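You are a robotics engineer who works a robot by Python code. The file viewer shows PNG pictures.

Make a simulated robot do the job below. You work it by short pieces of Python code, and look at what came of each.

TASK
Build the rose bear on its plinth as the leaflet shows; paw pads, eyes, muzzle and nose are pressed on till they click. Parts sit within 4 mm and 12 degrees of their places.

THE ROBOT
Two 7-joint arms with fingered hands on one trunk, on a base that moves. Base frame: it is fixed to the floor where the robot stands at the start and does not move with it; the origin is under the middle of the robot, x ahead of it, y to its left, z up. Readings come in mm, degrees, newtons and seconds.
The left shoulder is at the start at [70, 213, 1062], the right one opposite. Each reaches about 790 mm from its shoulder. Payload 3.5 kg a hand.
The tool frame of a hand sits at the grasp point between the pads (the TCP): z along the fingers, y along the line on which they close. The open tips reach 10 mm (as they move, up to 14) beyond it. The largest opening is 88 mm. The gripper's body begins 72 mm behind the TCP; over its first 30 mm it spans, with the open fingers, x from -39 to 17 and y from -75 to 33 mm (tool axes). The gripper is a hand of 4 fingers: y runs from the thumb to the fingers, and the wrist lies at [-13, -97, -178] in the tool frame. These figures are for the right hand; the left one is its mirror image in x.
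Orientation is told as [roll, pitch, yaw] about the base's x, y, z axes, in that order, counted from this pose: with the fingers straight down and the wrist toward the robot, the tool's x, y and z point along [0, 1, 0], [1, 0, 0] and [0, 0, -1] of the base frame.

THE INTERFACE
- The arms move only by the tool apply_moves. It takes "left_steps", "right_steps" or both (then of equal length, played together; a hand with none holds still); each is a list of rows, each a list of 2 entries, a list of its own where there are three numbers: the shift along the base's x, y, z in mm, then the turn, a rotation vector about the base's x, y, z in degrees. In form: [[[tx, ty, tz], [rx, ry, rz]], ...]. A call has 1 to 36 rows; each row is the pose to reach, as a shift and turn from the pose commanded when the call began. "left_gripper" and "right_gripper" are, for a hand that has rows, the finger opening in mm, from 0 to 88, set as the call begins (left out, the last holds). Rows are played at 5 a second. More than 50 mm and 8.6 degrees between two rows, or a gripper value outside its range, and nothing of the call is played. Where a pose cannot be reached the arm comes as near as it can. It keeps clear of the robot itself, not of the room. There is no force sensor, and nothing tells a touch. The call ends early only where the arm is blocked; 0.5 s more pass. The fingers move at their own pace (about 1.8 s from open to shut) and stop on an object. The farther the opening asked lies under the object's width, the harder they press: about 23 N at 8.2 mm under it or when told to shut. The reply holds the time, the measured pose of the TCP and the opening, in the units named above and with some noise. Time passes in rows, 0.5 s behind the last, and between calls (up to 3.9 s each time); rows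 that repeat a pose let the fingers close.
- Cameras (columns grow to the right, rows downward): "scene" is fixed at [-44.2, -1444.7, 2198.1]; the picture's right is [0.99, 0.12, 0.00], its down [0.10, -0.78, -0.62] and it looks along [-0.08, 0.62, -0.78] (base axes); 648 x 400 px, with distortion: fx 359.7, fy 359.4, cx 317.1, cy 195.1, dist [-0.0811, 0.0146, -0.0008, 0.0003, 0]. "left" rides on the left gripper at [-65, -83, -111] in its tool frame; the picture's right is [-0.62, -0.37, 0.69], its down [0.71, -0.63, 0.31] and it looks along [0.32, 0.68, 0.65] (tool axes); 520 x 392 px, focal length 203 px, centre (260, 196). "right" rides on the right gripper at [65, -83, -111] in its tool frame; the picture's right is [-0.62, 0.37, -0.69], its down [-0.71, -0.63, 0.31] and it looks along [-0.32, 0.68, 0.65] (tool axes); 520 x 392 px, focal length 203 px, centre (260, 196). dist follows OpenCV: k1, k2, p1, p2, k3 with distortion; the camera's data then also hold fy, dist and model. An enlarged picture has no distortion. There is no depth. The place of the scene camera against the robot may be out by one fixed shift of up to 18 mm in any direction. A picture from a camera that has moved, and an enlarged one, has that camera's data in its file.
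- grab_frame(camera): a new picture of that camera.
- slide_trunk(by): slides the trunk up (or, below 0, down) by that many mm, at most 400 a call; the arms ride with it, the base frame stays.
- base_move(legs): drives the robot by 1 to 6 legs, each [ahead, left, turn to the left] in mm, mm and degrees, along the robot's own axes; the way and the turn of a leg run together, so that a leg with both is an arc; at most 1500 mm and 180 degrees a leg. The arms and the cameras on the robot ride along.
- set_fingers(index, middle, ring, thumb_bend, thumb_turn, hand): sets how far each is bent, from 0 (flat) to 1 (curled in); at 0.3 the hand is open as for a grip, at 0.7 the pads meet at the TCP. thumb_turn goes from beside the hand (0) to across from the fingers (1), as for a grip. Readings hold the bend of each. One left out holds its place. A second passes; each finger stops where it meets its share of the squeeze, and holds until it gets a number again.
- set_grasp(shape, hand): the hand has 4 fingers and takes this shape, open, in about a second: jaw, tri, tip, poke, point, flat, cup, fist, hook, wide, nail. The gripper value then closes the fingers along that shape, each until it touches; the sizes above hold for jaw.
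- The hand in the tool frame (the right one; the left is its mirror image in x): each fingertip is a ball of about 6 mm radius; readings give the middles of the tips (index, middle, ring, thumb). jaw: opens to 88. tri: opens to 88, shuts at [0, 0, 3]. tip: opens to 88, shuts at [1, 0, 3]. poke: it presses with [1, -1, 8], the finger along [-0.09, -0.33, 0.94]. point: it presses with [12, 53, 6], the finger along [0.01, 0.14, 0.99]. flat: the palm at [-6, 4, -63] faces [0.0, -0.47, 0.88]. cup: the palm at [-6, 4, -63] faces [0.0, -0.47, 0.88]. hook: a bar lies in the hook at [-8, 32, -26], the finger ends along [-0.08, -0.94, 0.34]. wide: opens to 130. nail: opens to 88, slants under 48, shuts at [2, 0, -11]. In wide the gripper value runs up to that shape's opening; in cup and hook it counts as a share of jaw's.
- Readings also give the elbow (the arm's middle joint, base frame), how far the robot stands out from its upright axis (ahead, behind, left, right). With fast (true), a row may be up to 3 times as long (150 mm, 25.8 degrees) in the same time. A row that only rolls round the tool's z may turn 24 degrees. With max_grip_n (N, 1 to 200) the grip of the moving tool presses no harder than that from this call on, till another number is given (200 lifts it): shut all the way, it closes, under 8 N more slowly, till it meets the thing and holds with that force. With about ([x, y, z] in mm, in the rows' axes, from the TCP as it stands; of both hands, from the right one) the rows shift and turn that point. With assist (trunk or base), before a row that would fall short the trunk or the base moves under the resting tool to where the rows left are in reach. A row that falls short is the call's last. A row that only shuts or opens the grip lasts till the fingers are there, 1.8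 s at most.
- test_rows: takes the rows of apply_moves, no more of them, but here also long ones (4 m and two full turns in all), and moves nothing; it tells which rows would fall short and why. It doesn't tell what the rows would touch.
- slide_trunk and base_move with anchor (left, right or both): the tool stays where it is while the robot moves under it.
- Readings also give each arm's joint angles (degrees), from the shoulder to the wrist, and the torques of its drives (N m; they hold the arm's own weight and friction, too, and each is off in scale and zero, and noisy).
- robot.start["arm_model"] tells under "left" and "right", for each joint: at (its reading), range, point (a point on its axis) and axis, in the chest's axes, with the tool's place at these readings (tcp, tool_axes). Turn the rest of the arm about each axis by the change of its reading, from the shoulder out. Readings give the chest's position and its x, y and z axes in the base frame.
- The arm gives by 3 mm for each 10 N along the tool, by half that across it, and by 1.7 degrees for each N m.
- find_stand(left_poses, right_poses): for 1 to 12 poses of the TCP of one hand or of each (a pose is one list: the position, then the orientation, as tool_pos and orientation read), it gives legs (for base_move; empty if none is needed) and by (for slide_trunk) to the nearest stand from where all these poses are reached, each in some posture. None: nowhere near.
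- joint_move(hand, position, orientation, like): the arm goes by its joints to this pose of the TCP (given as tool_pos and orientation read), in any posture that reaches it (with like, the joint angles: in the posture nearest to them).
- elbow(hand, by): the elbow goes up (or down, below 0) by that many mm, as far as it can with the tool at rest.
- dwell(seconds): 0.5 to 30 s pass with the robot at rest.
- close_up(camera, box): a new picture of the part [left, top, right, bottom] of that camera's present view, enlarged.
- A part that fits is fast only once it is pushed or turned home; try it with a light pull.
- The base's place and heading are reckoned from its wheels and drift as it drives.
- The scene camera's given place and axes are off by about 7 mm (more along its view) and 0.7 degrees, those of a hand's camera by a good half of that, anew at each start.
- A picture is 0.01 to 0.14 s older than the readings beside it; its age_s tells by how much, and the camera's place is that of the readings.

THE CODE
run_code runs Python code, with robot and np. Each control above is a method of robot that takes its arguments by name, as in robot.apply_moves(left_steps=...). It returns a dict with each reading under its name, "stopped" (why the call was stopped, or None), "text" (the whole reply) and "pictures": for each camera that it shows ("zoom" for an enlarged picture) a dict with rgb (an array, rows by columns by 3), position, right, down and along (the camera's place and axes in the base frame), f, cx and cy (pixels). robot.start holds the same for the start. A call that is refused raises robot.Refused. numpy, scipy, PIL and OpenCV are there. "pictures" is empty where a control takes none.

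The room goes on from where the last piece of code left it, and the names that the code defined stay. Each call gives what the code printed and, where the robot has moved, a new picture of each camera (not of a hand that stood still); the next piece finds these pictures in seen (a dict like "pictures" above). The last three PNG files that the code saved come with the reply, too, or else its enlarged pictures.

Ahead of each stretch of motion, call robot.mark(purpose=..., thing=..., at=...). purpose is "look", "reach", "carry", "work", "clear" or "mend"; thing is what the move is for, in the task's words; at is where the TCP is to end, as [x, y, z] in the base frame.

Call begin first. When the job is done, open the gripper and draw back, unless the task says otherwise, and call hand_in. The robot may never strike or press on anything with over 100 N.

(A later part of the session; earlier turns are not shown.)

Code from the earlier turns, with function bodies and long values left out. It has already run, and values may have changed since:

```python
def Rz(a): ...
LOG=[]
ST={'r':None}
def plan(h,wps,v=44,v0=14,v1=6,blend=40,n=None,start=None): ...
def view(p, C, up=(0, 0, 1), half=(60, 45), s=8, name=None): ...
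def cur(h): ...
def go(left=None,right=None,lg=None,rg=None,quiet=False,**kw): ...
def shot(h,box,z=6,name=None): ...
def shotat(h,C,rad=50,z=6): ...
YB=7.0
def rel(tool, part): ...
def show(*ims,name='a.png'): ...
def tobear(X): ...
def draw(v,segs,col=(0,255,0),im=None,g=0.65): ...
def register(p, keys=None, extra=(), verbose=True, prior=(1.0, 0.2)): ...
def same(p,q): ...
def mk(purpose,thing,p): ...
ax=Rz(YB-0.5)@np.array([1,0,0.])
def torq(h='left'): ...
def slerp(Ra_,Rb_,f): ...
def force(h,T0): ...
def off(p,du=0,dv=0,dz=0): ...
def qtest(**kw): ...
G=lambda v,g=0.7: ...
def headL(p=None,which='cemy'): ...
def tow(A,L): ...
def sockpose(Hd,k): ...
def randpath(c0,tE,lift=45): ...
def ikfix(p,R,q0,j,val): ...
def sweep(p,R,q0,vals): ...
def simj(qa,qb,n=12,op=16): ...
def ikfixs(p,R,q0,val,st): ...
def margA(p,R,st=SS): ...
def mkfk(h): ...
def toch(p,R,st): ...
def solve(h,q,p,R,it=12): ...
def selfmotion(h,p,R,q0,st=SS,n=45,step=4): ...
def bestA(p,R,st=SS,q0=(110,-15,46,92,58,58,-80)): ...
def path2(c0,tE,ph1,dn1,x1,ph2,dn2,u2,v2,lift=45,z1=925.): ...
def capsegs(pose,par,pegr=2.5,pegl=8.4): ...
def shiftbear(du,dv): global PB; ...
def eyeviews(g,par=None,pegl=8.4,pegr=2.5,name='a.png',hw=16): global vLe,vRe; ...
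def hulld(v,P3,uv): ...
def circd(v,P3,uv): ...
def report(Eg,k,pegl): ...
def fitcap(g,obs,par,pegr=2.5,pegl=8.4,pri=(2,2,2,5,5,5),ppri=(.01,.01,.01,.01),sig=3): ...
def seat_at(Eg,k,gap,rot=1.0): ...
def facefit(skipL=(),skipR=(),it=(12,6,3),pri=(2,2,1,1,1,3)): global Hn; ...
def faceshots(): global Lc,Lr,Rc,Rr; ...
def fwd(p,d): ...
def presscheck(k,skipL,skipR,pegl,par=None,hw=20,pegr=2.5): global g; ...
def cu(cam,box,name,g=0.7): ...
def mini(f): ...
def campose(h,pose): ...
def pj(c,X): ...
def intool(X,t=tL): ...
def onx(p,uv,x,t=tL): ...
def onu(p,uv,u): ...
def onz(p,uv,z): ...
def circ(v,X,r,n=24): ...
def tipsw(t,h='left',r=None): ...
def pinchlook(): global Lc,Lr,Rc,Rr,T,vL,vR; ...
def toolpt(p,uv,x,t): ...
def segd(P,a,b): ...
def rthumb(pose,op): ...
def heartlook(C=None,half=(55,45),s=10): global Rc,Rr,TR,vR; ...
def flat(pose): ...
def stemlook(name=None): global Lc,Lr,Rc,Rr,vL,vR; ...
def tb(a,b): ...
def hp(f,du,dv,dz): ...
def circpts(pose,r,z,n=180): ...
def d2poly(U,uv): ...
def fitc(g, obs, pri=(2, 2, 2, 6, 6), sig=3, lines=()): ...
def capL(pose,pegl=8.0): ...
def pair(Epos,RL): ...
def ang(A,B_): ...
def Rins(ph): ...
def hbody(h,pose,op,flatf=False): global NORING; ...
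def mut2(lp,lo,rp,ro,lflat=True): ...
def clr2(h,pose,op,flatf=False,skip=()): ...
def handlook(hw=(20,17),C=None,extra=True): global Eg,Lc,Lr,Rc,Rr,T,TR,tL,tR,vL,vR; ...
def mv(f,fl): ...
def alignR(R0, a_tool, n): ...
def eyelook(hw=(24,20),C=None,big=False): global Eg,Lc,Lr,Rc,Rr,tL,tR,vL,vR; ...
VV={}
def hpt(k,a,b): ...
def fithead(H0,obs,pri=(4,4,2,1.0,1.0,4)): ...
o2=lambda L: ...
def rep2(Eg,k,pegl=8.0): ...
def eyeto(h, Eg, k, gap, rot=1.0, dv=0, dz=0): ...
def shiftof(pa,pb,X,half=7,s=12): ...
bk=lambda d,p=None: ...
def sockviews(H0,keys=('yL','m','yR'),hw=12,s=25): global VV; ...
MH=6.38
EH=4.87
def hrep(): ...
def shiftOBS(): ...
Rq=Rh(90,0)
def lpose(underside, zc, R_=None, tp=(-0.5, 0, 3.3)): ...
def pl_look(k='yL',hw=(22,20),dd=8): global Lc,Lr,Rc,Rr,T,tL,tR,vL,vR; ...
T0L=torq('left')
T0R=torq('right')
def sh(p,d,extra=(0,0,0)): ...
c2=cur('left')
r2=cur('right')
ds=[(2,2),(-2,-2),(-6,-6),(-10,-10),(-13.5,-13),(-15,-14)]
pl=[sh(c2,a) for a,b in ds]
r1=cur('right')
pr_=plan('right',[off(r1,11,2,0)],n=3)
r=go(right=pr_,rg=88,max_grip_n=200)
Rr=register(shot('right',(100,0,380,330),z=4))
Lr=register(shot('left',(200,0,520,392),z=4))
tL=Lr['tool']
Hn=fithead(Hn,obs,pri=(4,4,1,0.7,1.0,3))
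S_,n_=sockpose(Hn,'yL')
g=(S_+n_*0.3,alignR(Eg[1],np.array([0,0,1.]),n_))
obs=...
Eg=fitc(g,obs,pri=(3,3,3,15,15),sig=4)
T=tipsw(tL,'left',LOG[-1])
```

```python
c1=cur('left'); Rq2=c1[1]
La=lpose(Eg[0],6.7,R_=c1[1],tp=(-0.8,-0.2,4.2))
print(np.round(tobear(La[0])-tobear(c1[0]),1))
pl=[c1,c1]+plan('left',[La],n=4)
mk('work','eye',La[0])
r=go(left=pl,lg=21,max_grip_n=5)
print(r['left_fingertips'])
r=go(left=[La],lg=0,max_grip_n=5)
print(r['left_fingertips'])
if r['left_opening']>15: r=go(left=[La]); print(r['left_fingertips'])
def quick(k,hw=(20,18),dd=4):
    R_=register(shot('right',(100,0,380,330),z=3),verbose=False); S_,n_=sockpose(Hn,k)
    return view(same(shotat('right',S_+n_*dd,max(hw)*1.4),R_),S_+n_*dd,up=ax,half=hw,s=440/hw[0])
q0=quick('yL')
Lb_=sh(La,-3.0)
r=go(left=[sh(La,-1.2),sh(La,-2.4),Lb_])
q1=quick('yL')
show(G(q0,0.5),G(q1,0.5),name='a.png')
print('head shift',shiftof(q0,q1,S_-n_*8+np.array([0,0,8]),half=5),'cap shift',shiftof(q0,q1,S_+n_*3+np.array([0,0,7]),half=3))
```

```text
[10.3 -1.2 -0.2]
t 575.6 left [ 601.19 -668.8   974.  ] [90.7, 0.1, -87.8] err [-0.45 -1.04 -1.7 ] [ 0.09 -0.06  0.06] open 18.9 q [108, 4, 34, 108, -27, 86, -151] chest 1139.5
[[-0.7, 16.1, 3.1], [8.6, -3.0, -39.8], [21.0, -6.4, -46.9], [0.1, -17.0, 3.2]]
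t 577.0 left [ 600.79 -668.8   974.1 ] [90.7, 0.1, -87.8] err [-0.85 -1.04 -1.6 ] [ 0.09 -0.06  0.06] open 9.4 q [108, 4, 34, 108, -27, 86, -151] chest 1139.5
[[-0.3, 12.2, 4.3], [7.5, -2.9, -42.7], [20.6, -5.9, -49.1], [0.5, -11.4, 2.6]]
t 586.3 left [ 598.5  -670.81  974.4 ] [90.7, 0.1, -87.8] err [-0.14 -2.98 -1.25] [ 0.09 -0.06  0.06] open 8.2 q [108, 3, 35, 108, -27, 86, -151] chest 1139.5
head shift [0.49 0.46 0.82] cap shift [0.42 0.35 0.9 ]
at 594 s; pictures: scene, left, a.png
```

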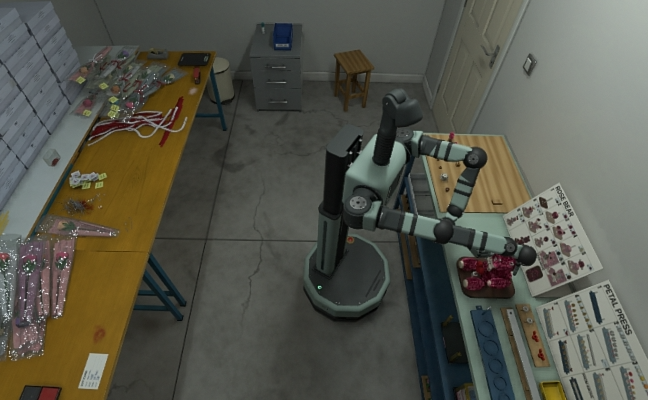

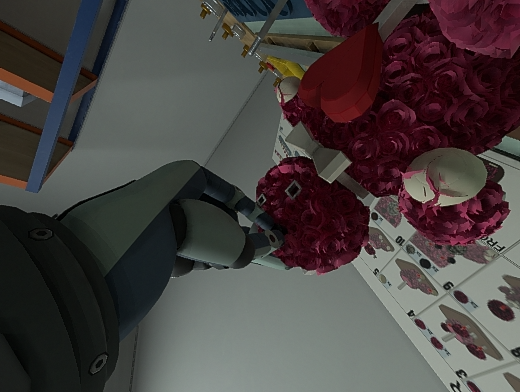

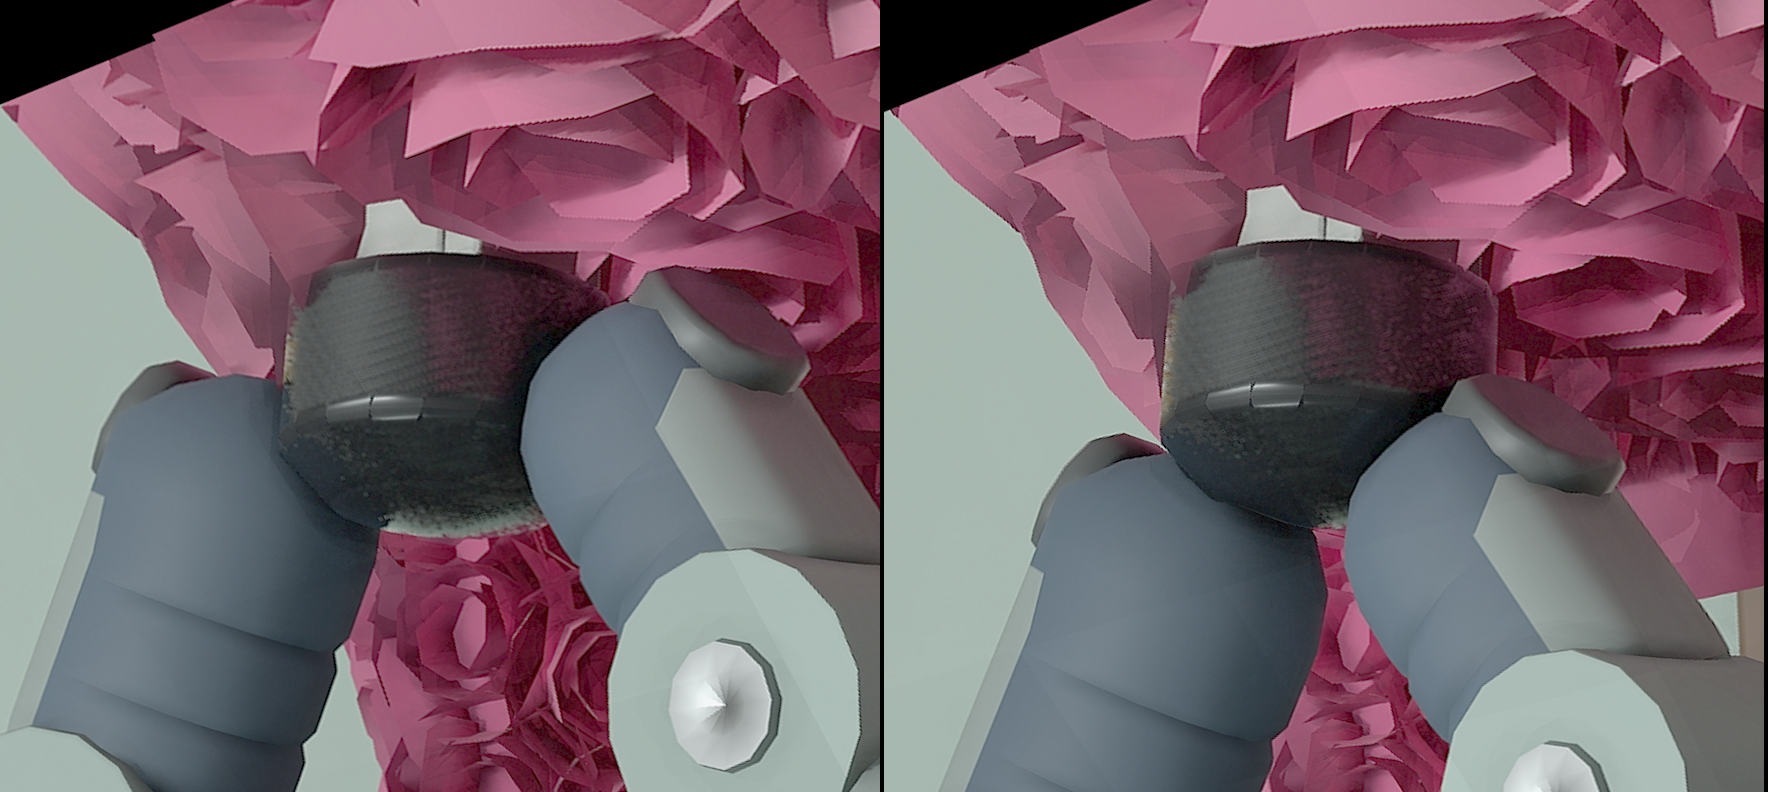

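```python
c1=cur('left')
Lr=register(shot('left',(200,0,520,392),z=3),verbose=False); tL=Lr['tool']
Eg2=(Eg[0]+ax*0.5-Rz(YB)@np.array([0,0.4,0]),Eg[1])
Rt=Rz(-10)@c1[1]
La=lpose(Eg2[0],5.6,R_=Rt,tp=(0,0.3,3.5))
print(np.round(tobear(La[0])-tobear(c1[0]),1))
mid=(c1[0]+n_*0.5,slerp(c1[1],Rt,0.4))
pl=[mid,(mid[0],slerp(c1[1],Rt,0.75))]+plan('left',[La],n=3,start=(mid[0],slerp(c1[1],Rt,0.75)))
print(qtest(left=pl))
mk('work','eye',La[0])
r=go(left=pl,lg=21,max_grip_n=6)
r=go(left=[La],lg=0,max_grip_n=6)
print(r['left_fingertips'])
q0=quick('yL'); show(G(q0,0.5),name='a.png')
```

```text
[ 7.4  0.6 -0.4]
(True, 'test: every row is in reach')
t 603.7 left [ 605.48 -666.48  974.  ] [90.5, 0.1, -98.0] err [-0.42  0.11 -1.27] [ 0.1   0.12 -0.14] open 22.3 q [118, -8, 14, 110, -38, 80, -136] chest 1139.5
t 604.7 left [ 603.38 -667.89  975.3 ] [90.5, 0.1, -98.1] err [-2.52 -1.29  0.03] [ 0.1   0.12 -0.24] open 10.8 q [118, -8, 14, 110, -37, 79, -136] chest 1140.2
[[-0.4, 11.1, 3.8], [6.8, -2.8, -40.0], [21.8, -5.8, -47.2], [-0.6, -15.4, 3.6]]
at 612 s; pictures: scene, left, a.png
```

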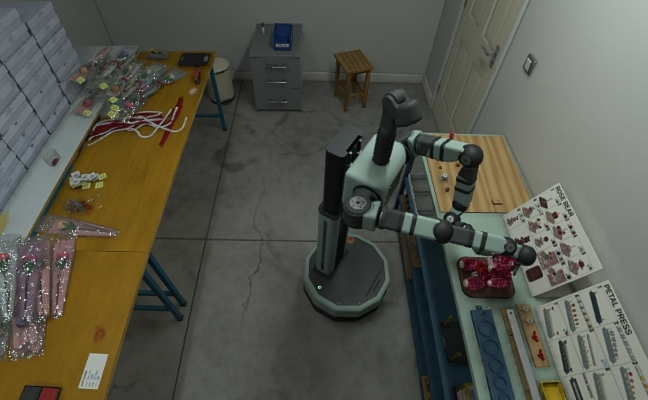

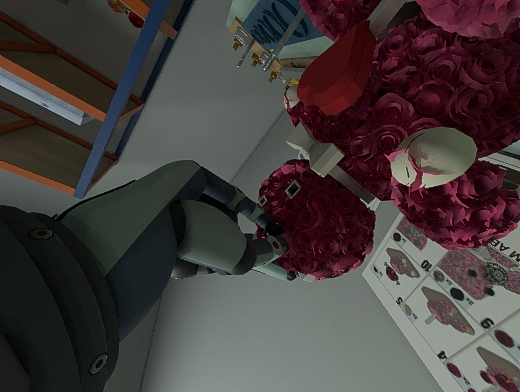

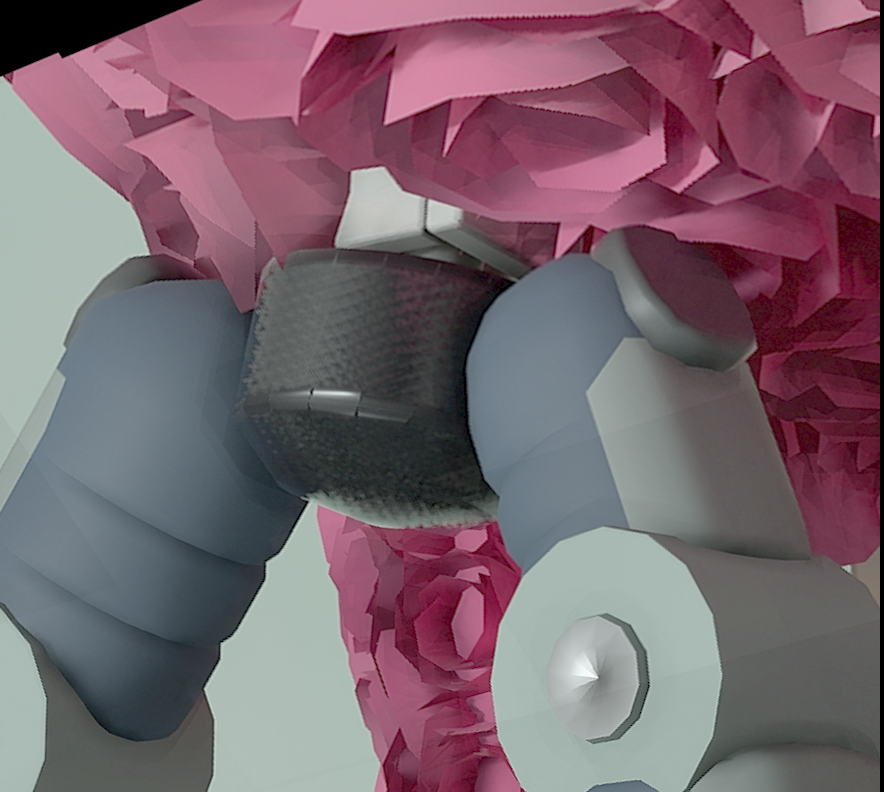

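```python
mk('work','eye',sh(La,-3)[0])
r=go(left=[sh(La,-1.2),sh(La,-2.6),sh(La,-3.5)])
q1=quick('yL')
show(G(q0,0.5),G(q1,0.5),name='a.png')
print('head shift',shiftof(q0,q1,S_-n_*8+np.array([0,0,8]),half=5),'cap shift',shiftof(q0,q1,S_+n_*3+np.array([0,0,7]),half=3))
```

```text
t 613.9 left [ 603.98 -666.99  975.6 ] [90.6, 0.1, -97.8] err [ 1.58 -0.31  0.38] [0.09 0.02 0.06] open 9.8 q [118, -8, 15, 110, -37, 80, -137] chest 1139.7
head shift [-0.35 -0.11  0.92] cap shift [-1.92 -1.08  0.94]
at 622 s; pictures: scene, a.png
```

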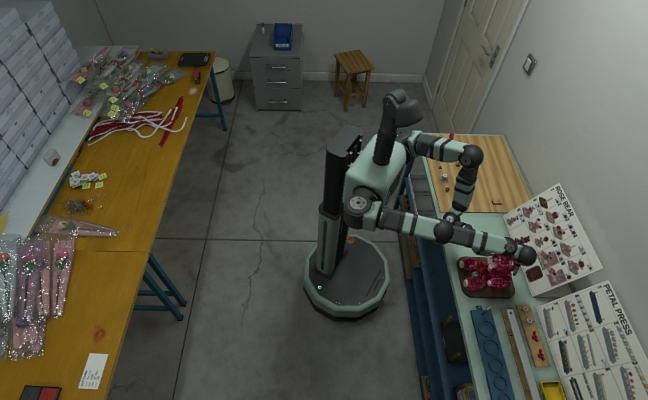

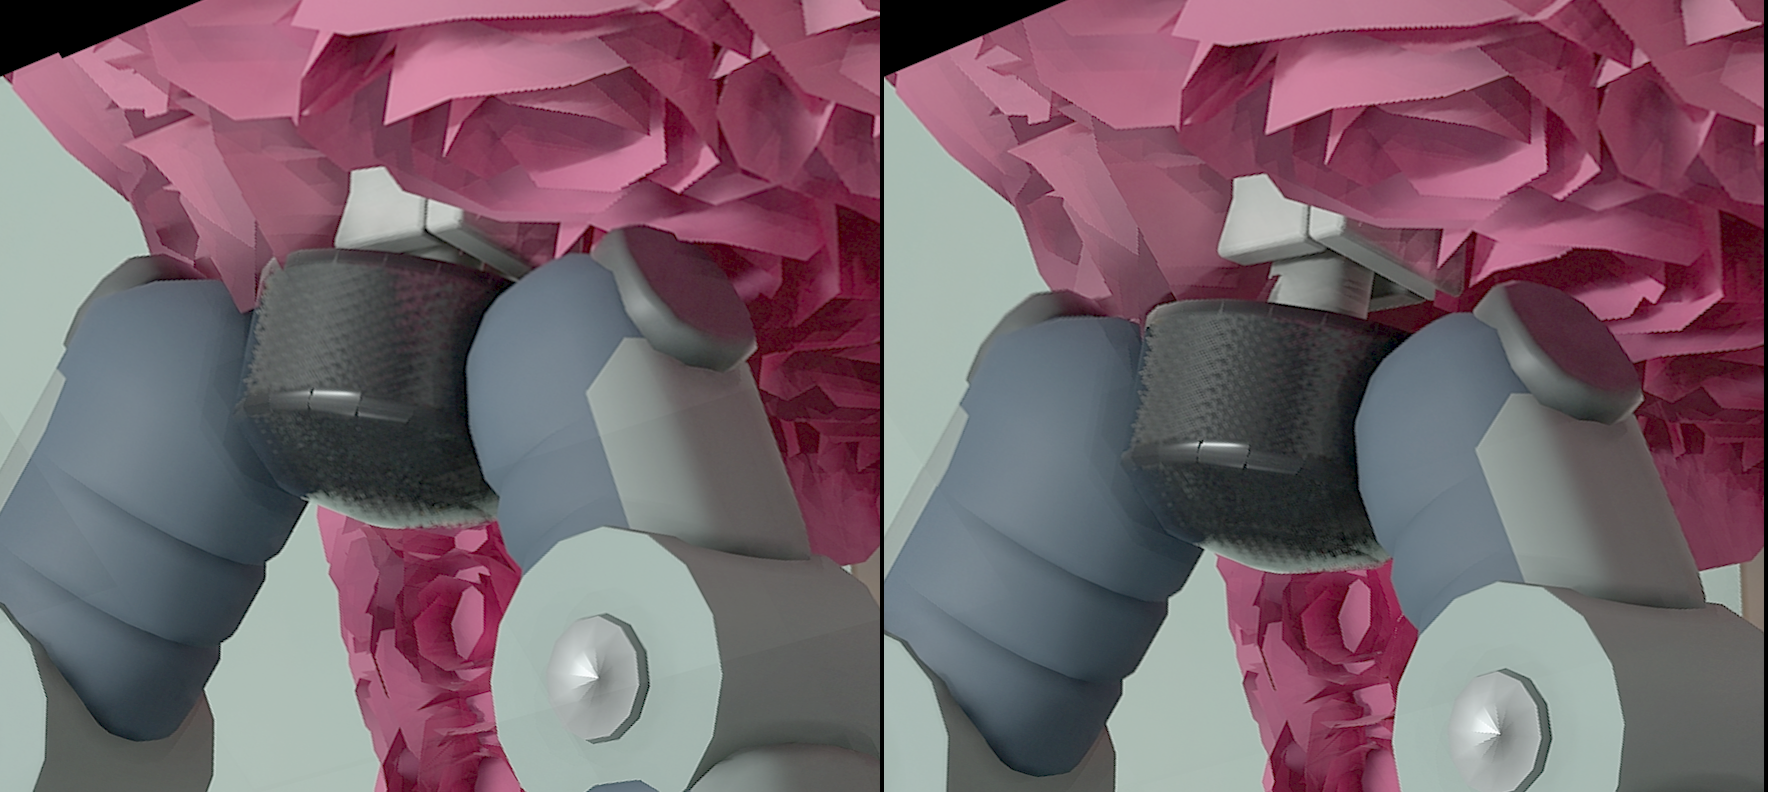

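```python
for i,l in enumerate(LOG):
    if 'left_tool_pos' in l and 'right_tool_pos' in l and 95<l['time_s']<235:
        print(i,l['time_s'],l['left_shape'],l['left_opening'],np.round(l['left_tool_pos'],1),np.round(l['left_orientation']),'| R',l['right_opening'],np.round(l['right_tool_pos']))
```

```text
40 98.9 wide 54.3 [531.   17.3 860.2] [-18.  -0.  75.] | R 87.7 [ 726. -892.  916.]
41 100.4 wide 54.3 [529.5  22.  807.6] [-18.  -0.  75.] | R 87.7 [ 726. -892.  916.]
42 102.5 wide 28.7 [529.8  23.1 809.5] [-18.  -0.  75.] | R 87.7 [ 726. -892.  916.]
43 108.3 wide 27.0 [ 714.  -630.8  987.8] [-18.   0. -20.] | R 87.7 [ 727. -894.  917.]
44 110.7 wide 27.0 [ 718.  -671.1  967.9] [-17.  -1. -62.] | R 87.7 [ 727. -894.  917.]
45 112.8 wide 27.0 [ 719.7 -673.7  839.1] [-17.  -1. -34.] | R 87.7 [ 727. -894.  917.]
46 113.9 wide 27.0 [ 721.7 -672.7  831.1] [-18.  -1. -34.] | R 87.7 [ 727. -894.  917.]
47 115.0 wide 27.0 [ 720.8 -674.1  817.8] [-18.  -1. -34.] | R 87.7 [ 727. -894.  917.]
48 116.4 wide 37.9 [ 720.9 -673.7  817.7] [-18.  -1. -34.] | R 87.7 [ 727. -894.  917.]
49 121.4 wide 37.9 [ 842.  -127.5  956.2] [ -0.  -0. -15.] | R 87.7 [  474. -1084.   955.]
50 123.6 wide 37.9 [495.5  99.2 955.9] [-0.  0.  7.] | R 87.7 [ 515. -926.  954.]
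51 124.5 tri 81.9 [495.1  99.3 956. ] [-0. -0.  7.] | R 87.7 [ 515. -926.  954.]
52 126.5 tri 50.6 [476.  146.1 830.3] [-0.  0.  8.] | R 87.7 [ 523. -906.  912.]
53 127.6 tri 50.6 [473.9 144.4 805.9] [-0.  0.  8.] | R 87.7 [ 522. -906.  913.]
54 129.5 tri 21.9 [474.1 144.3 806.1] [-0.  0.  8.] | R 87.7 [ 522. -906.  913.]
55 137.3 tri 21.6 [ 479.2 -665.4  817.2] [ 90.  -0. -83.] | R 87.7 [ 523. -909.  912.]
56 138.3 tri 21.6 [ 505.1 -660.4  816.5] [ 90.   0. -84.] | R 87.7 [ 523. -909.  911.]
57 139.4 tri 21.6 [ 514.8 -660.6  816.5] [ 90.   0. -84.] | R 87.7 [ 523. -909.  912.]
58 140.2 tri 21.7 [ 518.7 -659.   816.4] [ 90.   0. -84.] | R 87.7 [ 522. -910.  912.]
59 144.4 tri 21.4 [ 520.  -657.9  816.4] [ 90.   0. -84.] | R 87.7 [ 604. -750.  868.]
60 145.1 tri 21.2 [ 519.8 -657.6  816.8] [ 90.   0. -84.] | R 87.3 [ 605. -751.  863.]
61 146.1 tri 21.1 [ 521.2 -658.3  815.5] [ 90.   0. -84.] | R 87.8 [ 606. -751.  862.]
62 146.9 tri 21.5 [ 522.6 -658.2  816. ] [ 90.   0. -84.] | R 87.5 [ 605. -751.  863.]
63 148.0 tri 21.4 [ 517.4 -656.1  815.1] [ 90.   0. -84.] | R 87.5 [ 607. -748.  862.]
64 149.5 tri 21.4 [ 521.1 -657.2  816. ] [ 90.   0. -84.] | R 87.5 [ 606. -748.  862.]
65 151.2 tri 33.2 [ 509.  -657.   816.1] [ 90.   0. -84.] | R 87.6 [ 607. -748.  862.]
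66 154.1 tri 0.0 [ 512.7 -657.4  815.1] [ 90.   0. -84.] | R 88.0 [ 606. -748.  862.]
67 154.9 tri 0.0 [ 515.  -658.3  815.8] [ 90.   0. -84.] | R 88.0 [ 605. -750.  861.]
68 156.6 tri 34.1 [ 523.  -656.6  816.1] [ 90.   0. -84.] | R 87.8 [ 606. -749.  862.]
69 158.1 tri 25.4 [ 522.7 -656.6  816. ] [ 90.   0. -84.] | R 87.9 [ 606. -749.  862.]
70 159.0 tri 25.1 [ 518.4 -655.2  817.2] [ 90.   0. -84.] | R 87.6 [ 606. -749.  862.]
71 160.4 tri 25.2 [ 510.2 -656.7  817.1] [ 90.   0. -84.] | R 87.6 [ 607. -749.  861.]
72 161.5 tri 25.2 [ 521.4 -654.7  816. ] [ 90.   0. -84.] | R 87.5 [ 606. -749.  861.]
73 163.5 tri 30.5 [ 510.1 -655.7  815.8] [ 90.   0. -84.] | R 87.9 [ 606. -749.  861.]
74 166.5 tri 0.1 [ 517.4 -655.8  815.9] [ 90.   0. -85.] | R 88.0 [ 604. -751.  860.]
75 167.6 tri 0.1 [ 513.  -655.8  815.9] [ 90.   0. -85.] | R 87.6 [ 606. -750.  862.]
76 169.3 tri 31.2 [ 512.6 -655.9  816. ] [ 90.   0. -85.] | R 87.8 [ 605. -748.  861.]
77 170.3 tri 34.8 [ 524.7 -655.2  816.8] [ 90.   0. -85.] | R 87.8 [ 605. -748.  861.]
78 171.5 tri 26.7 [ 524.5 -655.1  816.9] [ 90.   0. -85.] | R 88.0 [ 605. -748.  861.]
79 172.3 tri 25.9 [ 522.  -655.8  817.3] [ 90.   0. -85.] | R 88.0 [ 605. -748.  861.]
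80 174.1 tri 29.9 [ 526.5 -654.6  815.7] [ 90.   0. -84.] | R 87.2 [ 605. -749.  862.]
81 175.4 tri 25.0 [ 526.1 -654.4  815.8] [ 90.   0. -84.] | R 87.9 [ 605. -748.  861.]
82 176.3 tri 25.0 [ 525.1 -653.6  817. ] [ 90.   0. -84.] | R 88.0 [ 605. -748.  861.]
83 183.7 tri 48.4 [484.   74.5 836.6] [0. 0. 7.] | R 87.5 [ 604. -748.  861.]
84 184.9 tri 37.8 [482.3  76.5 808.6] [-0.  0.  7.] | R 87.9 [ 605. -747.  862.]
85 186.0 tri 26.3 [482.5  75.2 807.9] [0. 0. 7.] | R 87.9 [ 605. -747.  862.]
86 192.6 tri 22.8 [ 519.5 -745.9  815.7] [ 90.   0. -86.] | R 87.9 [ 604. -750.  861.]
87 193.8 tri 22.9 [ 530.  -742.8  816.2] [ 91.   0. -86.] | R 87.6 [ 604. -749.  860.]
88 194.8 tri 23.4 [ 534.2 -744.6  816.6] [ 91.   0. -86.] | R 88.1 [ 604. -749.  861.]
89 195.7 tri 22.8 [ 533.  -742.6  816.3] [ 91.   0. -86.] | R 87.8 [ 606. -747.  861.]
90 197.5 tri 22.8 [ 532.7 -743.   816.7] [ 91.   0. -86.] | R 88.0 [ 606. -747.  861.]
91 199.1 tri 33.7 [ 519.8 -744.6  815.8] [ 91.   0. -86.] | R 88.0 [ 606. -747.  861.]
92 202.4 tri 0.0 [ 525.4 -745.   816.6] [ 91.  -0. -86.] | R 88.1 [ 602. -749.  861.]
93 203.5 tri 0.0 [ 524.  -740.1  816.4] [ 91.   0. -86.] | R 88.1 [ 605. -749.  862.]
94 205.8 tri 36.1 [ 534.7 -741.9  815.7] [ 91.   0. -86.] | R 88.1 [ 606. -749.  861.]
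95 207.5 tri 26.7 [ 534.3 -742.1  815.7] [ 91.   0. -86.] | R 88.1 [ 606. -749.  861.]
96 208.4 tri 26.2 [ 531.3 -742.   817.7] [ 91.   0. -86.] | R 87.5 [ 606. -749.  860.]
97 215.6 tri 45.2 [560.  -47.8 936.6] [-28.   0.  19.] | R 87.9 [ 574. -853.  921.]
98 217.3 tri 45.2 [702.1 -88.8 936.8] [-28.  -0.   7.] | R 87.9 [ 557. -878.  921.]
99 218.2 wide 127.4 [702.4 -88.9 936.7] [-28.  -0.   7.] | R 87.9 [ 558. -878.  920.]
100 220.1 wide 105.3 [703.6 -89.9 812.7] [-28.   0.   8.] | R 87.9 [ 557. -882.  898.]
101 222.0 wide 82.1 [704.1 -90.2 814.6] [-28.   0.   8.] | R 87.9 [ 557. -882.  898.]
102 222.9 wide 80.5 [703.4 -89.7 836. ] [-28.   0.   8.] | R 87.9 [ 557. -882.  898.]
103 227.8 wide 79.8 [ 658.3 -687.7  988.9] [-28.   1.   5.] | R 87.9 [ 556. -884.  897.]
104 228.9 wide 79.8 [ 656.9 -688.4  980.4] [-26.   1.   5.] | R 87.9 [ 556. -884.  897.]
105 230.5 wide 80.3 [ 656.9 -689.7  933.1] [-26.   0.   5.] | R 87.9 [ 556. -882.  897.]
106 232.0 wide 80.3 [ 656.7 -690.9  883.7] [-26.   0.   5.] | R 87.9 [ 556. -882.  898.]
at 622 s; pictures: none, as the robot has not moved
```

```python
mini(force); mini(torq)
keep=ST['r']
def F_at(i,j):
    ST['r']=LOG[j]; T0=torq('left'); ST['r']=LOG[i]; f=force('left',T0); ST['r']=keep; return f
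for i,j in [(61,60),(62,60),(64,63),(66,65),(67,65),(67,68),(70,69),(74,73),(74,76),(79,78),(88,87),(90,89),(92,91),(92,94),(96,95)]:
    print(i,j,F_at(i,j))
n=len(LOG)
for i in range(n-14,n): print(i,LOG[i]['time_s'],LOG[i]['left_opening'],F_at(i,n-13) if 'left_joint torques' in LOG[i] else None)
```

```text
force : np linalg lstsq|self jac h CALL torq h CALL T0 BINA- None ('rcond',) CALL 0 BINA =F np round|self Rz YB CALL F BINA@ 1 CALL RETU

torq : np array|self ST 'r' BINA h '_joint torques' BINA+ BINA CALL RETU

61 60 [4.9 1.6 1.8]
62 60 [7.4 2.  1.5]
64 63 [0.1 0.5 0.2]
66 65 [0.8 1.2 1.3]
67 65 [8.4 0.3 0.1]
67 68 [ 9.2 -1.8 -1. ]
70 69 [-1.6  1.7  1.8]
74 73 [13.1 -0.4 -0.5]
74 76 [13.9 -1.4 -0.9]
79 78 [-0.  0. -1.]
88 87 [9.5 2.1 0.5]
90 89 [-0.4 -2.  -0.2]
92 91 [15.9  2.5 -4.2]
92 94 [16.3  0.5 -6.2]
96 95 [-3.  -1.3 -0.7]
189 412.7 77.8 [-1.5 -1.5 -0.5]
190 426.3 0.0 [0. 0. 0.]
191 467.1 16.0 [-0.8  1.1  1.2]
192 478.0 7.3 [0.8 0.7 0.9]
193 504.6 7.9 [18.4 -0.2 -1.3]
194 527.0 8.3 [24.8 -0.8  0.3]
195 529.1 5.4 [ 0.3 -0.1  0.1]
196 551.6 2.1 [-0.4 -0.2  0.8]
197 575.6 18.9 [ 0.2 -0.7  1.3]
198 577.0 9.4 [-0.5  0.3  1.6]
199 586.3 8.2 [-1.7  0.5  1. ]
200 603.7 22.3 [ 6.5  0.1 -1.4]
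201 604.7 10.8 [ 9.5  0.2 -2.3]
202 613.9 9.8 [ 4.1  2.9 -1.2]
at 622 s; pictures: none, as the robot has not moved
```

```python
c1=cur('left')
pl=[sh(c1,-d) for d in (1.5,3.5,5.5,7,7.6)]
mk('work','eye',pl[-1][0])
r=go(left=pl)
print(r['left_fingertips'])
Rr=register(shot('right',(100,0,380,330),z=3)); Lr=register(shot('left',(200,0,520,392),z=3)); tL=Lr['tool']; tR=Rr['tool']
C_=S_+n_*10
vRe=view(same(shotat('right',C_,26),Rr),C_,up=ax,half=(19,18),s=24); vLe=view(same(shotat('left',C_,26),Lr),C_,half=(19,18),s=24)
show(G(vLe,0.5),G(vRe,0.5),name='c.png')
sockviews(Hn,keys=('m','yR'))
```

```text
t 623.8 left [ 595.18 -667.53  974.5 ] [90.6, 0.0, -97.8] err [ 0.38 -0.67 -0.61] [-0.01  0.03  0.06] open 11.4 q [118, -9, 15, 111, -37, 81, -136] chest 1139.7
[[-1.6, 8.2, 3.4], [6.9, -2.1, -49.0], [20.6, -2.6, -55.1], [-1.1, -12.9, 1.7]]
reg right 260 d [-0.22  1.22 -0.31  0.04  0.05  0.17] rms 0.05 true-cmd [-2.61  2.06  0.05] [0.33 0.01 0.  ]
reg left 138 d [-0.25  1.27 -1.4   0.13  0.04  0.09] rms 0.07 true-cmd [-0.3   1.2  -1.82] [0.22 0.11 0.15]
at 642 s; pictures: scene, left, c.png, a.png, b.png
```

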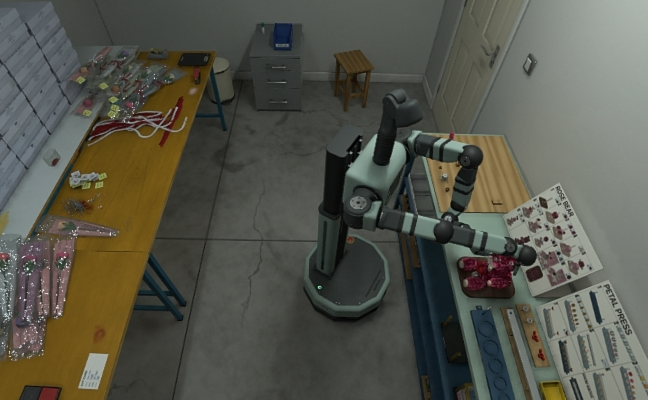

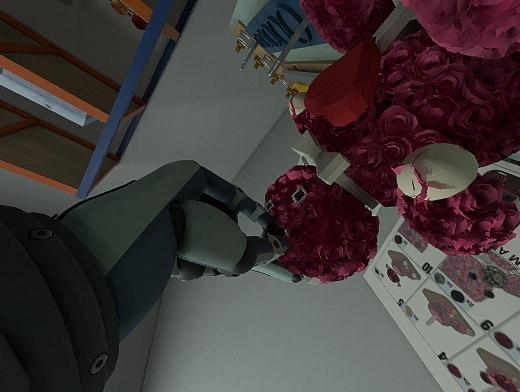

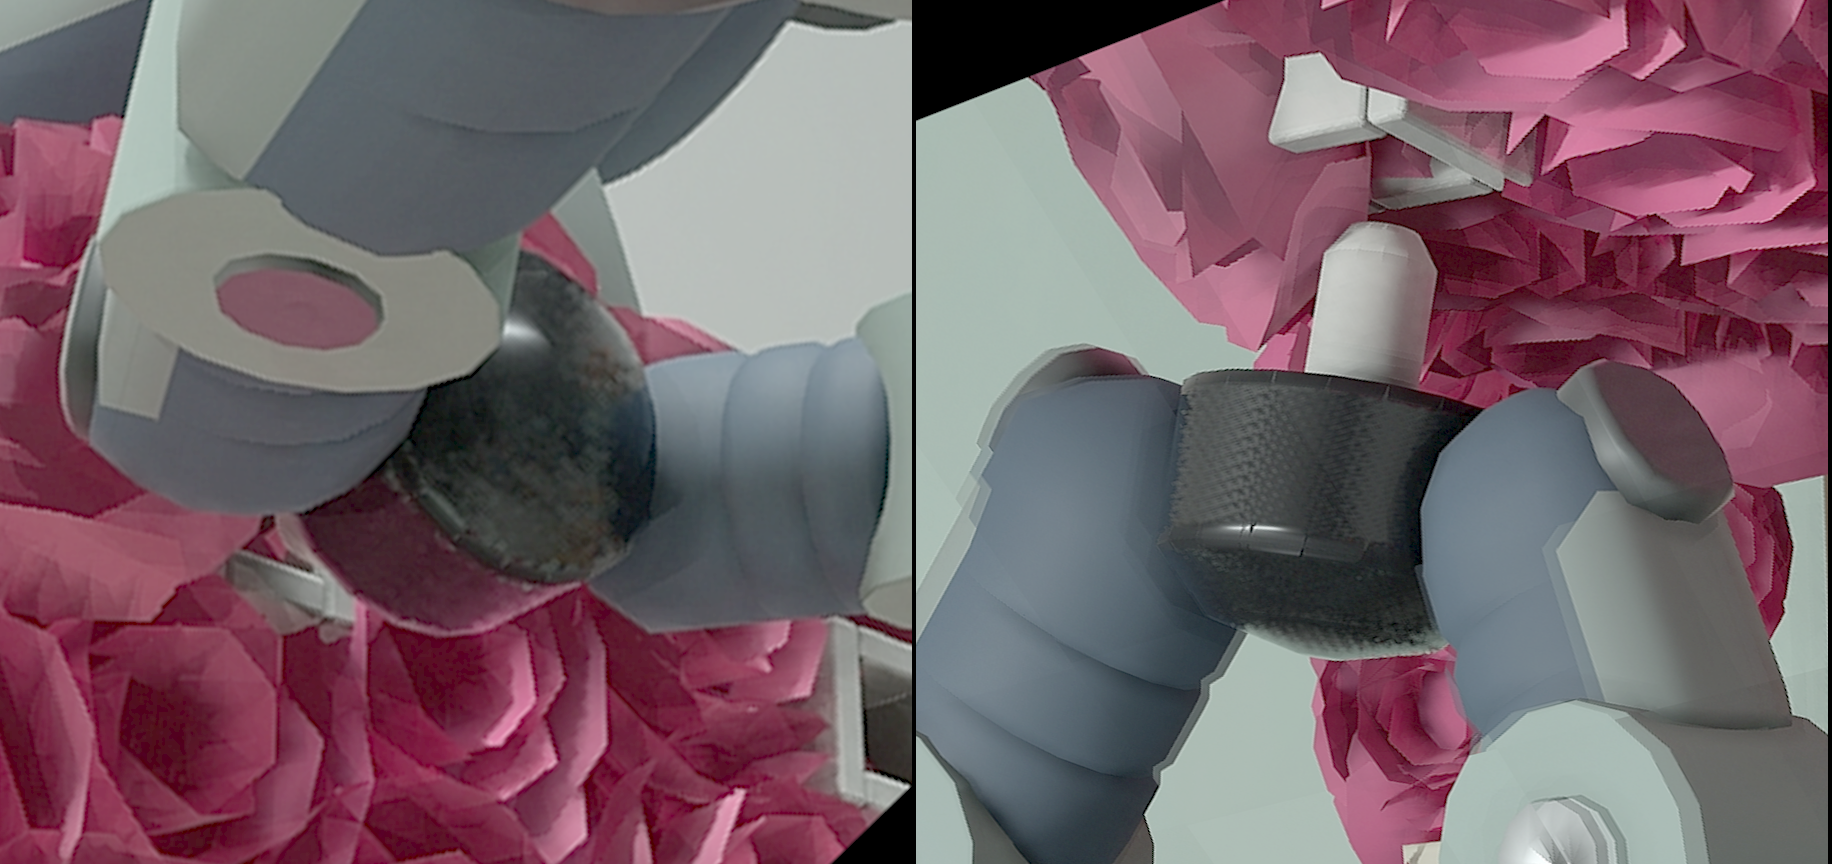

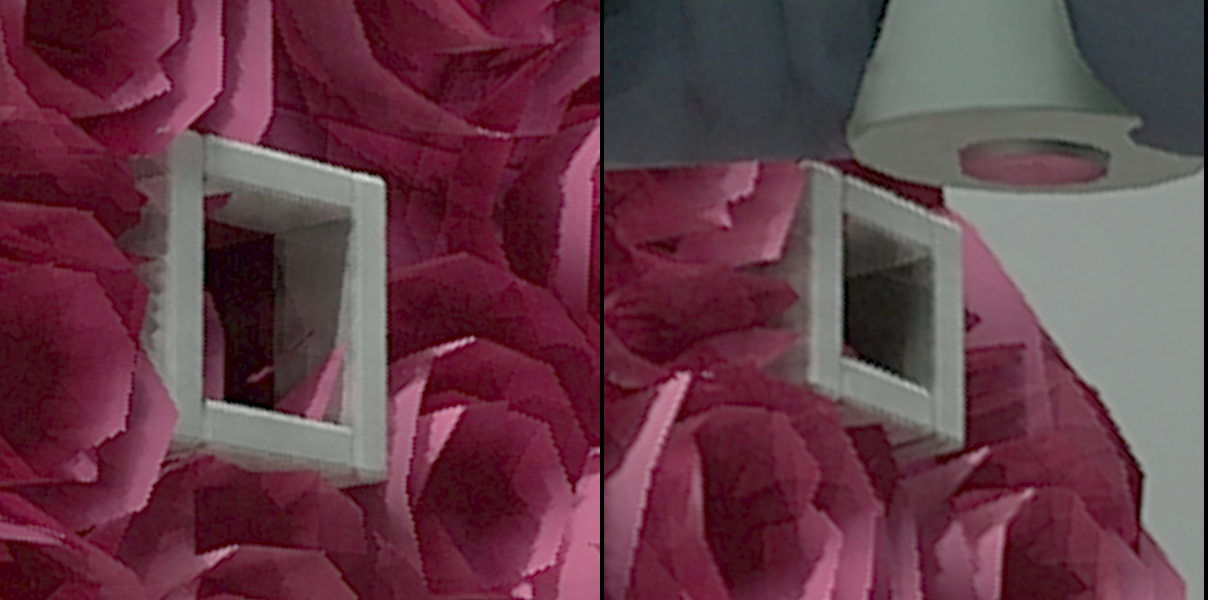

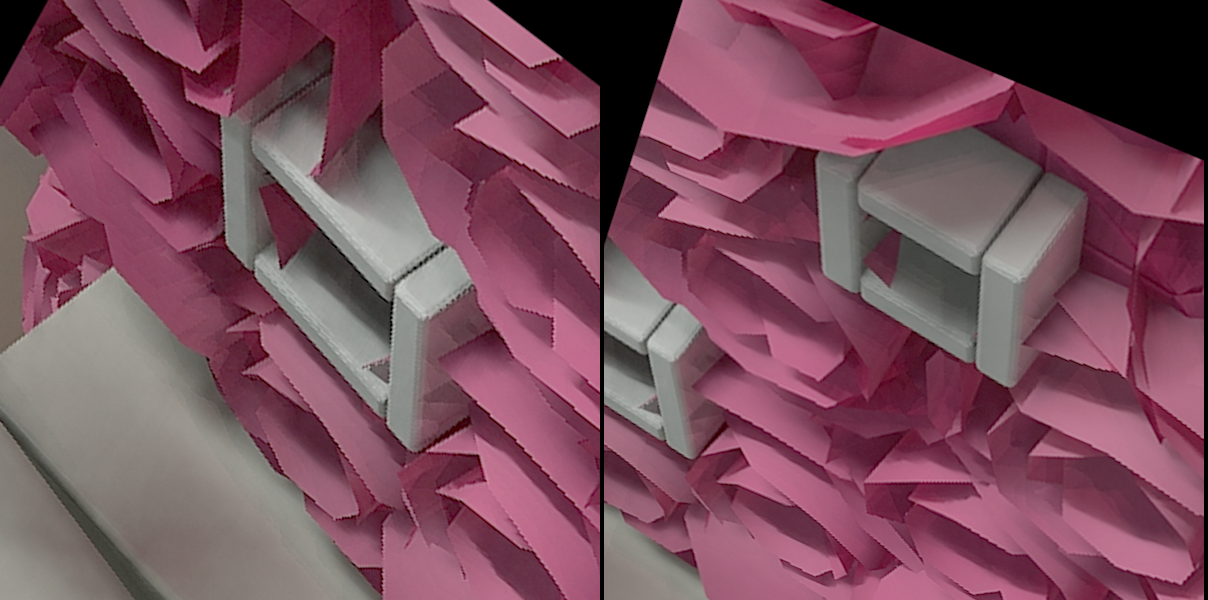

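```python
o3=lambda L,d=916:[(a-d,b) for a,b in L]
obs=[(VV['Lm'],hpt('m',MH,MH),(176,130)),(VV['Lm'],hpt('m',-MH,MH),(386,181)),(VV['Lm'],hpt('m',-MH,-MH),(386,473)),(VV['Lm'],hpt('m',MH,-MH),(172,437)),
 (VV['LyR'],hpt('yR',EH,EH),(203,160)),(VV['LyR'],hpt('yR',-EH,EH),(357,225)),(VV['LyR'],hpt('yR',-EH,-EH),(360,445)),(VV['LyR'],hpt('yR',EH,-EH),(204,384)),
 (VV['Rm'],hpt('m',MH,-MH),(226,245)),(VV['Rm'],hpt('m',-MH,MH),(424,318)),(VV['Rm'],hpt('m',-MH,-MH),(414,453)),
 (VV['RyR'],hpt('yR',EH,-EH),(219,272)),(VV['RyR'],hpt('yR',-EH,EH),(414,281)),(VV['RyR'],hpt('yR',-EH,-EH),(409,388)),
 (vRe,hpt('yL',-EH,-EH),(618,183)),(vRe,hpt('yL',-2.87,EH),(450,122)),(vRe,hpt('yL',-EH,EH),(492,108))]
Hn=fithead(Hn,obs,pri=(4,4,1,0.7,1.0,3)); hrep()
S_,n_=sockpose(Hn,'yL')
g=(S_+n_*12,alignR(Eg[1],np.array([0,0,1.]),n_))
obs=[(vLe,7.36,0.2,[(300,525),(335,580),(385,620),(450,634),(515,620)]),(vLe,7.36,6.6,[(385,470),(430,530),(490,575),(560,583),(620,555),(650,480),(650,390),(615,315),(560,265)]),
 (vRe,7.36,0.1,o3([(1185,378),(1250,369),(1330,374),(1410,388),(1475,405)])),(vRe,7.36,6.5,o3([(1165,545),(1230,533),(1300,537),(1370,548)])),(vRe,1.5,-8,o3([(1385,222)]))]
Eg=fitc(g,obs,pri=(3,3,3,15,15),sig=4,lines=[(vRe,2.45,o3([(1320,262),(1308,365),(1438,275),(1418,380)]))]); rep2(Eg,'yL')
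INE2=rel(tL,Eg); print(np.round(INE2[0],2),np.round(INE2[1][:,2],3))
sg=capL(Eg)+tow(Hn,headL(which='y'))
show(draw(vLe,sg),draw(vRe,sg),name='a.png')
```

```text
x [ 0.76 -0.5  -0.2   0.03  0.51 -0.89] sd [0.14 0.19 0.14 0.15 0.17 0.2 ] res mm [-0.36 -0.48  0.   -0.37  0.04  0.11 -0.28  0.   -0.06 -0.21 -0.09 -0.16 -0.19  0.06 -0.18  0.13 -0.02  0.02 -0.02  0.2   0.06  0.31 -0.05  0.13  0.14  0.11
  0.02  0.2   0.26 -0.    0.01 -0.06 -0.08  0.19]
head [ -0.11  -2.17 119.43] [-0.3  -0.35 -4.86]
x [-1.01 -1.38 -1.67  2.1  -5.14] sd [0.13 0.12 0.06 0.41 0.66] res [-0.5  0.8  1.8  2.1  4.7  1.   0.1  0.4 -0.2  1.3  0.8  2.7  2.7  1.1  2.8  2.   1.6  0.6 -0.4  1.8  0.1  0.3 -0.4 -0.8  1.   0.7  0.  -1.8]
underside [-10.33   1.11  -1.3 ] peg tip [-2.37  0.37 -1.06] tilt (v,z) deg [-5.3  1.7]
[-0.59 -1.91  8.56] [-0.03  0.05 -1.  ]
at 642 s; pictures: a.png
```

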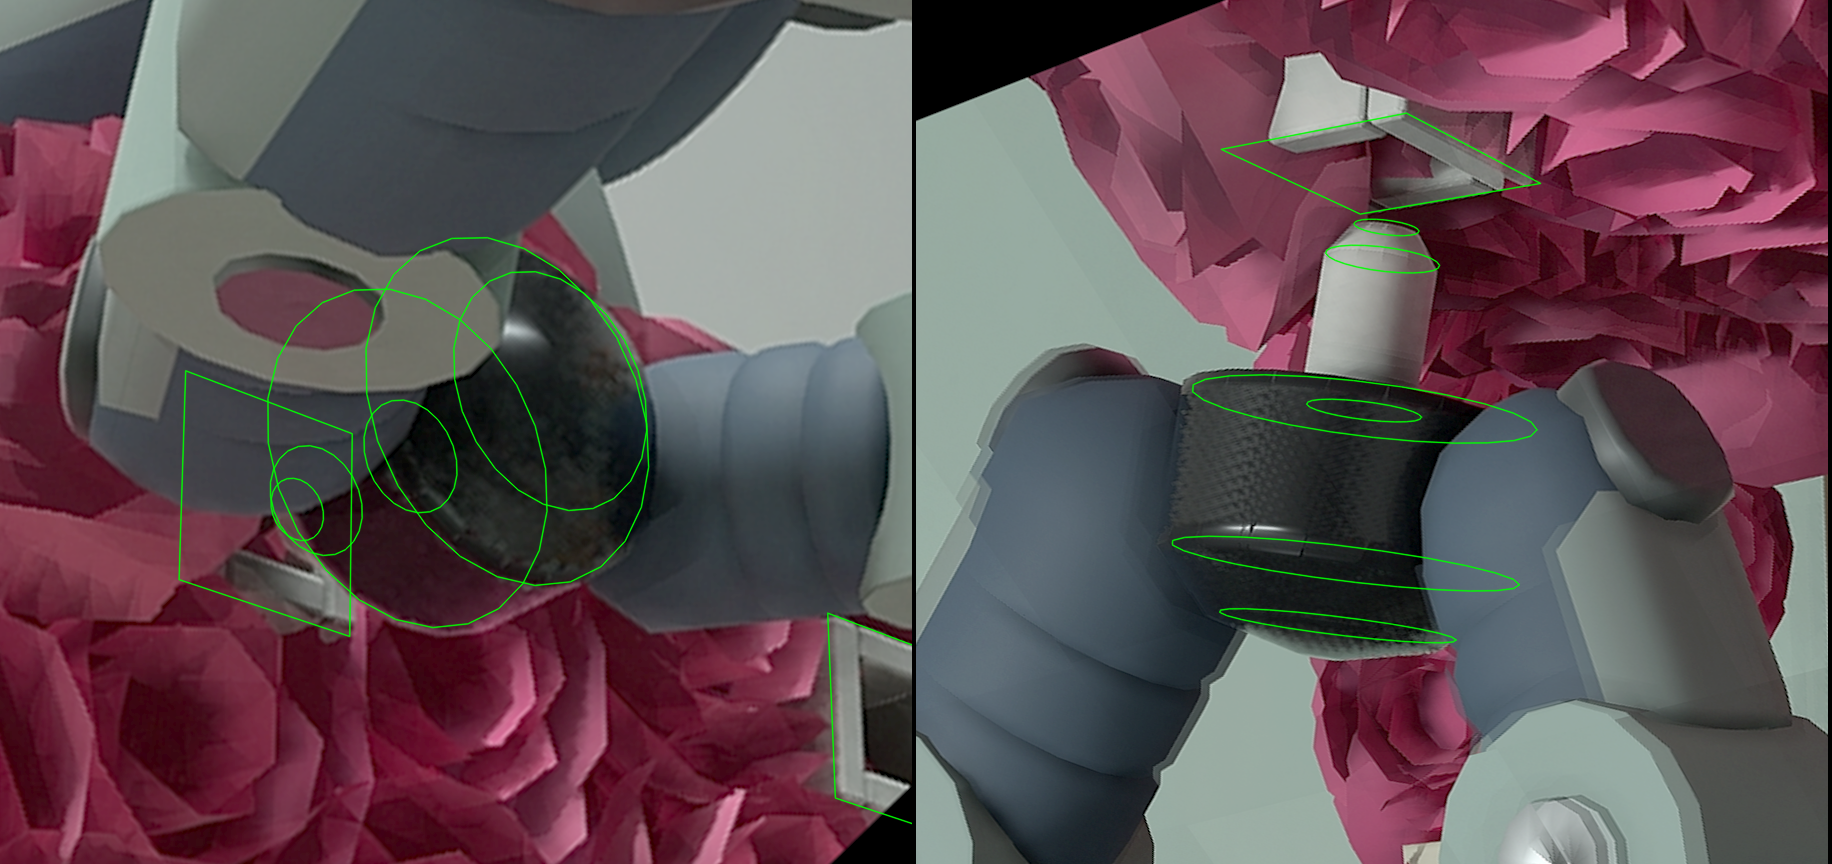

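```python
pl=[eyeto('left',Eg,'yL',g,rot=0.3,dv=dv,dz=0.1) for g,dv in ((10.2,0.5),(9.6,0.5),(8.4,0.5),(7.0,0.45),(5.4,0.4),(3.8,0.35),(2.3,0.3),(1.2,0.3),(0.7,0.3))]
T0L=torq('left')
mk('work','eye',pl[-1][0])
r=go(left=pl)
print(force('left',T0L))
q2=quick('yL',dd=6); show(G(q2,0.5),name='a.png')
```

```text
t 644.5 left [ 603.59 -668.99  976.9 ] [90.0, 0.1, -96.3] err [-0.92 -1.18  0.26] [ 0.17  0.1  -0.02] open 9.3 q [116, -4, 20, 110, -34, 79, -139] chest 1139.7
[0.7 0.4 1.4]
at 652 s; pictures: scene, left, a.png
```

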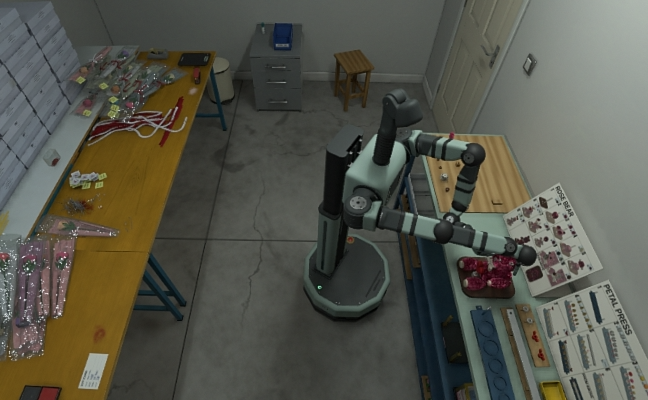

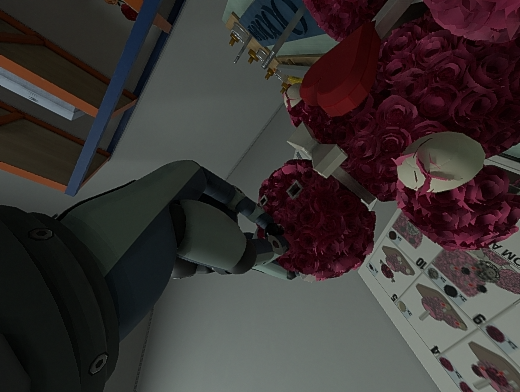

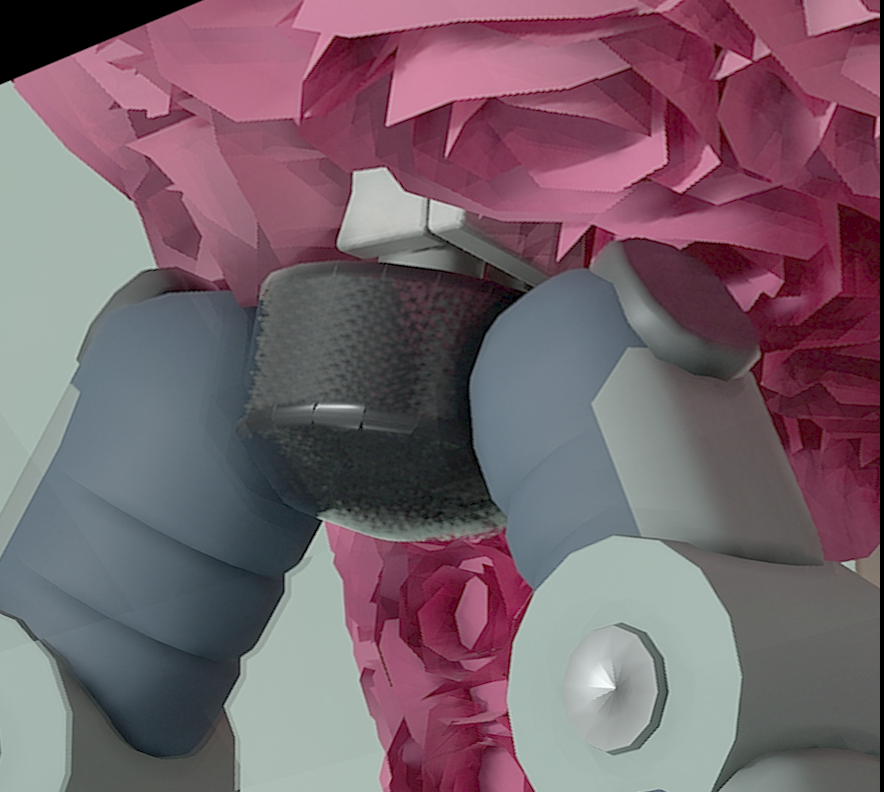

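```python
c1=cur('left'); r1=cur('right')
tipR=tobear(tipsw(tR,'right')[0]); print('brace tip',tipR)
mk('work','eye',sh(c1,-8)[0])
r=go(left=[sh(c1,0.7),sh(c1,0.7),sh(c1,-1.5),sh(c1,-4.0)],lg=16,max_grip_n=8)
print(r['left_fingertips'])
Rq2=alignR(Rq,np.array([0,0,1.]),-n_); Rq2=Rz(-4)@Rq2
Lr=register(shot('left',(200,0,520,392),z=2),verbose=False); tL=Lr['tool']
La=lpose(S_,15.6,R_=Rq2,tp=(-0.3,-0.5,3.6))
print(np.round(tobear(La[0])-tobear(cur('left')[0]),1))
pl=plan('left',[La],n=4)
Rb_=off(r1,tobear(Hn[0])[0]+60.5-tipR[0],-2,0); pr_=plan('right',[Rb_],n=4)
r=go(left=pl,right=pr_,lg=4)
print(r['left_fingertips'],r['right_fingertips'][0])
Eg=(S_+n_*0.5,alignR(Eg[1],np.array([0,0,1.]),n_))
pl_look()
```

```text
brace tip [ 75.91   4.85 167.76]
t 654.8 left [ 600.28 -668.    976.2 ] [90.0, 0.1, -96.3] err [-0.23 -0.16 -0.42] [ 0.17  0.1  -0.02] open 16.9 q [117, -5, 19, 111, -34, 80, -139] chest 1139.7
[[0.2, 12.8, 2.9], [7.6, -2.7, -47.5], [22.3, -3.7, -52.1], [-0.7, -15.1, 2.0]]
[-6.1  0.1 -0.8]
t 661.5 left [ 595.49 -668.42  974.8 ] [90.3, 0.0, -93.8] err [ 1.07 -0.08 -0.97] [-0.01  0.06 -0.  ] open 4.3 q [114, -2, 24, 111, -31, 83, -142] chest 1139.6
t 661.5 right [ 683.92 -719.12  965.2 ] [-11.8, -0.3, 52.8] err [-2.77  0.75 -1.37] [ 0.36 -0.02 -0.26] open 80.4 q [104, -2, 48, 34, 21, -47, -94] chest 1139.6
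[[-0.8, 8.5, 1.8], [7.6, -3.0, -38.6], [21.4, -5.7, -45.7], [-0.6, -8.4, 2.9]] [4.7, 48.5, 3.7]
tips rel socket [array([-17.8,  -9. ,  -0.9]), array([-15.6,   7.8,  -0.7])] brace tip [ 60.5   1.8 164. ]
at 682 s; pictures: scene, right, left, a.png
```

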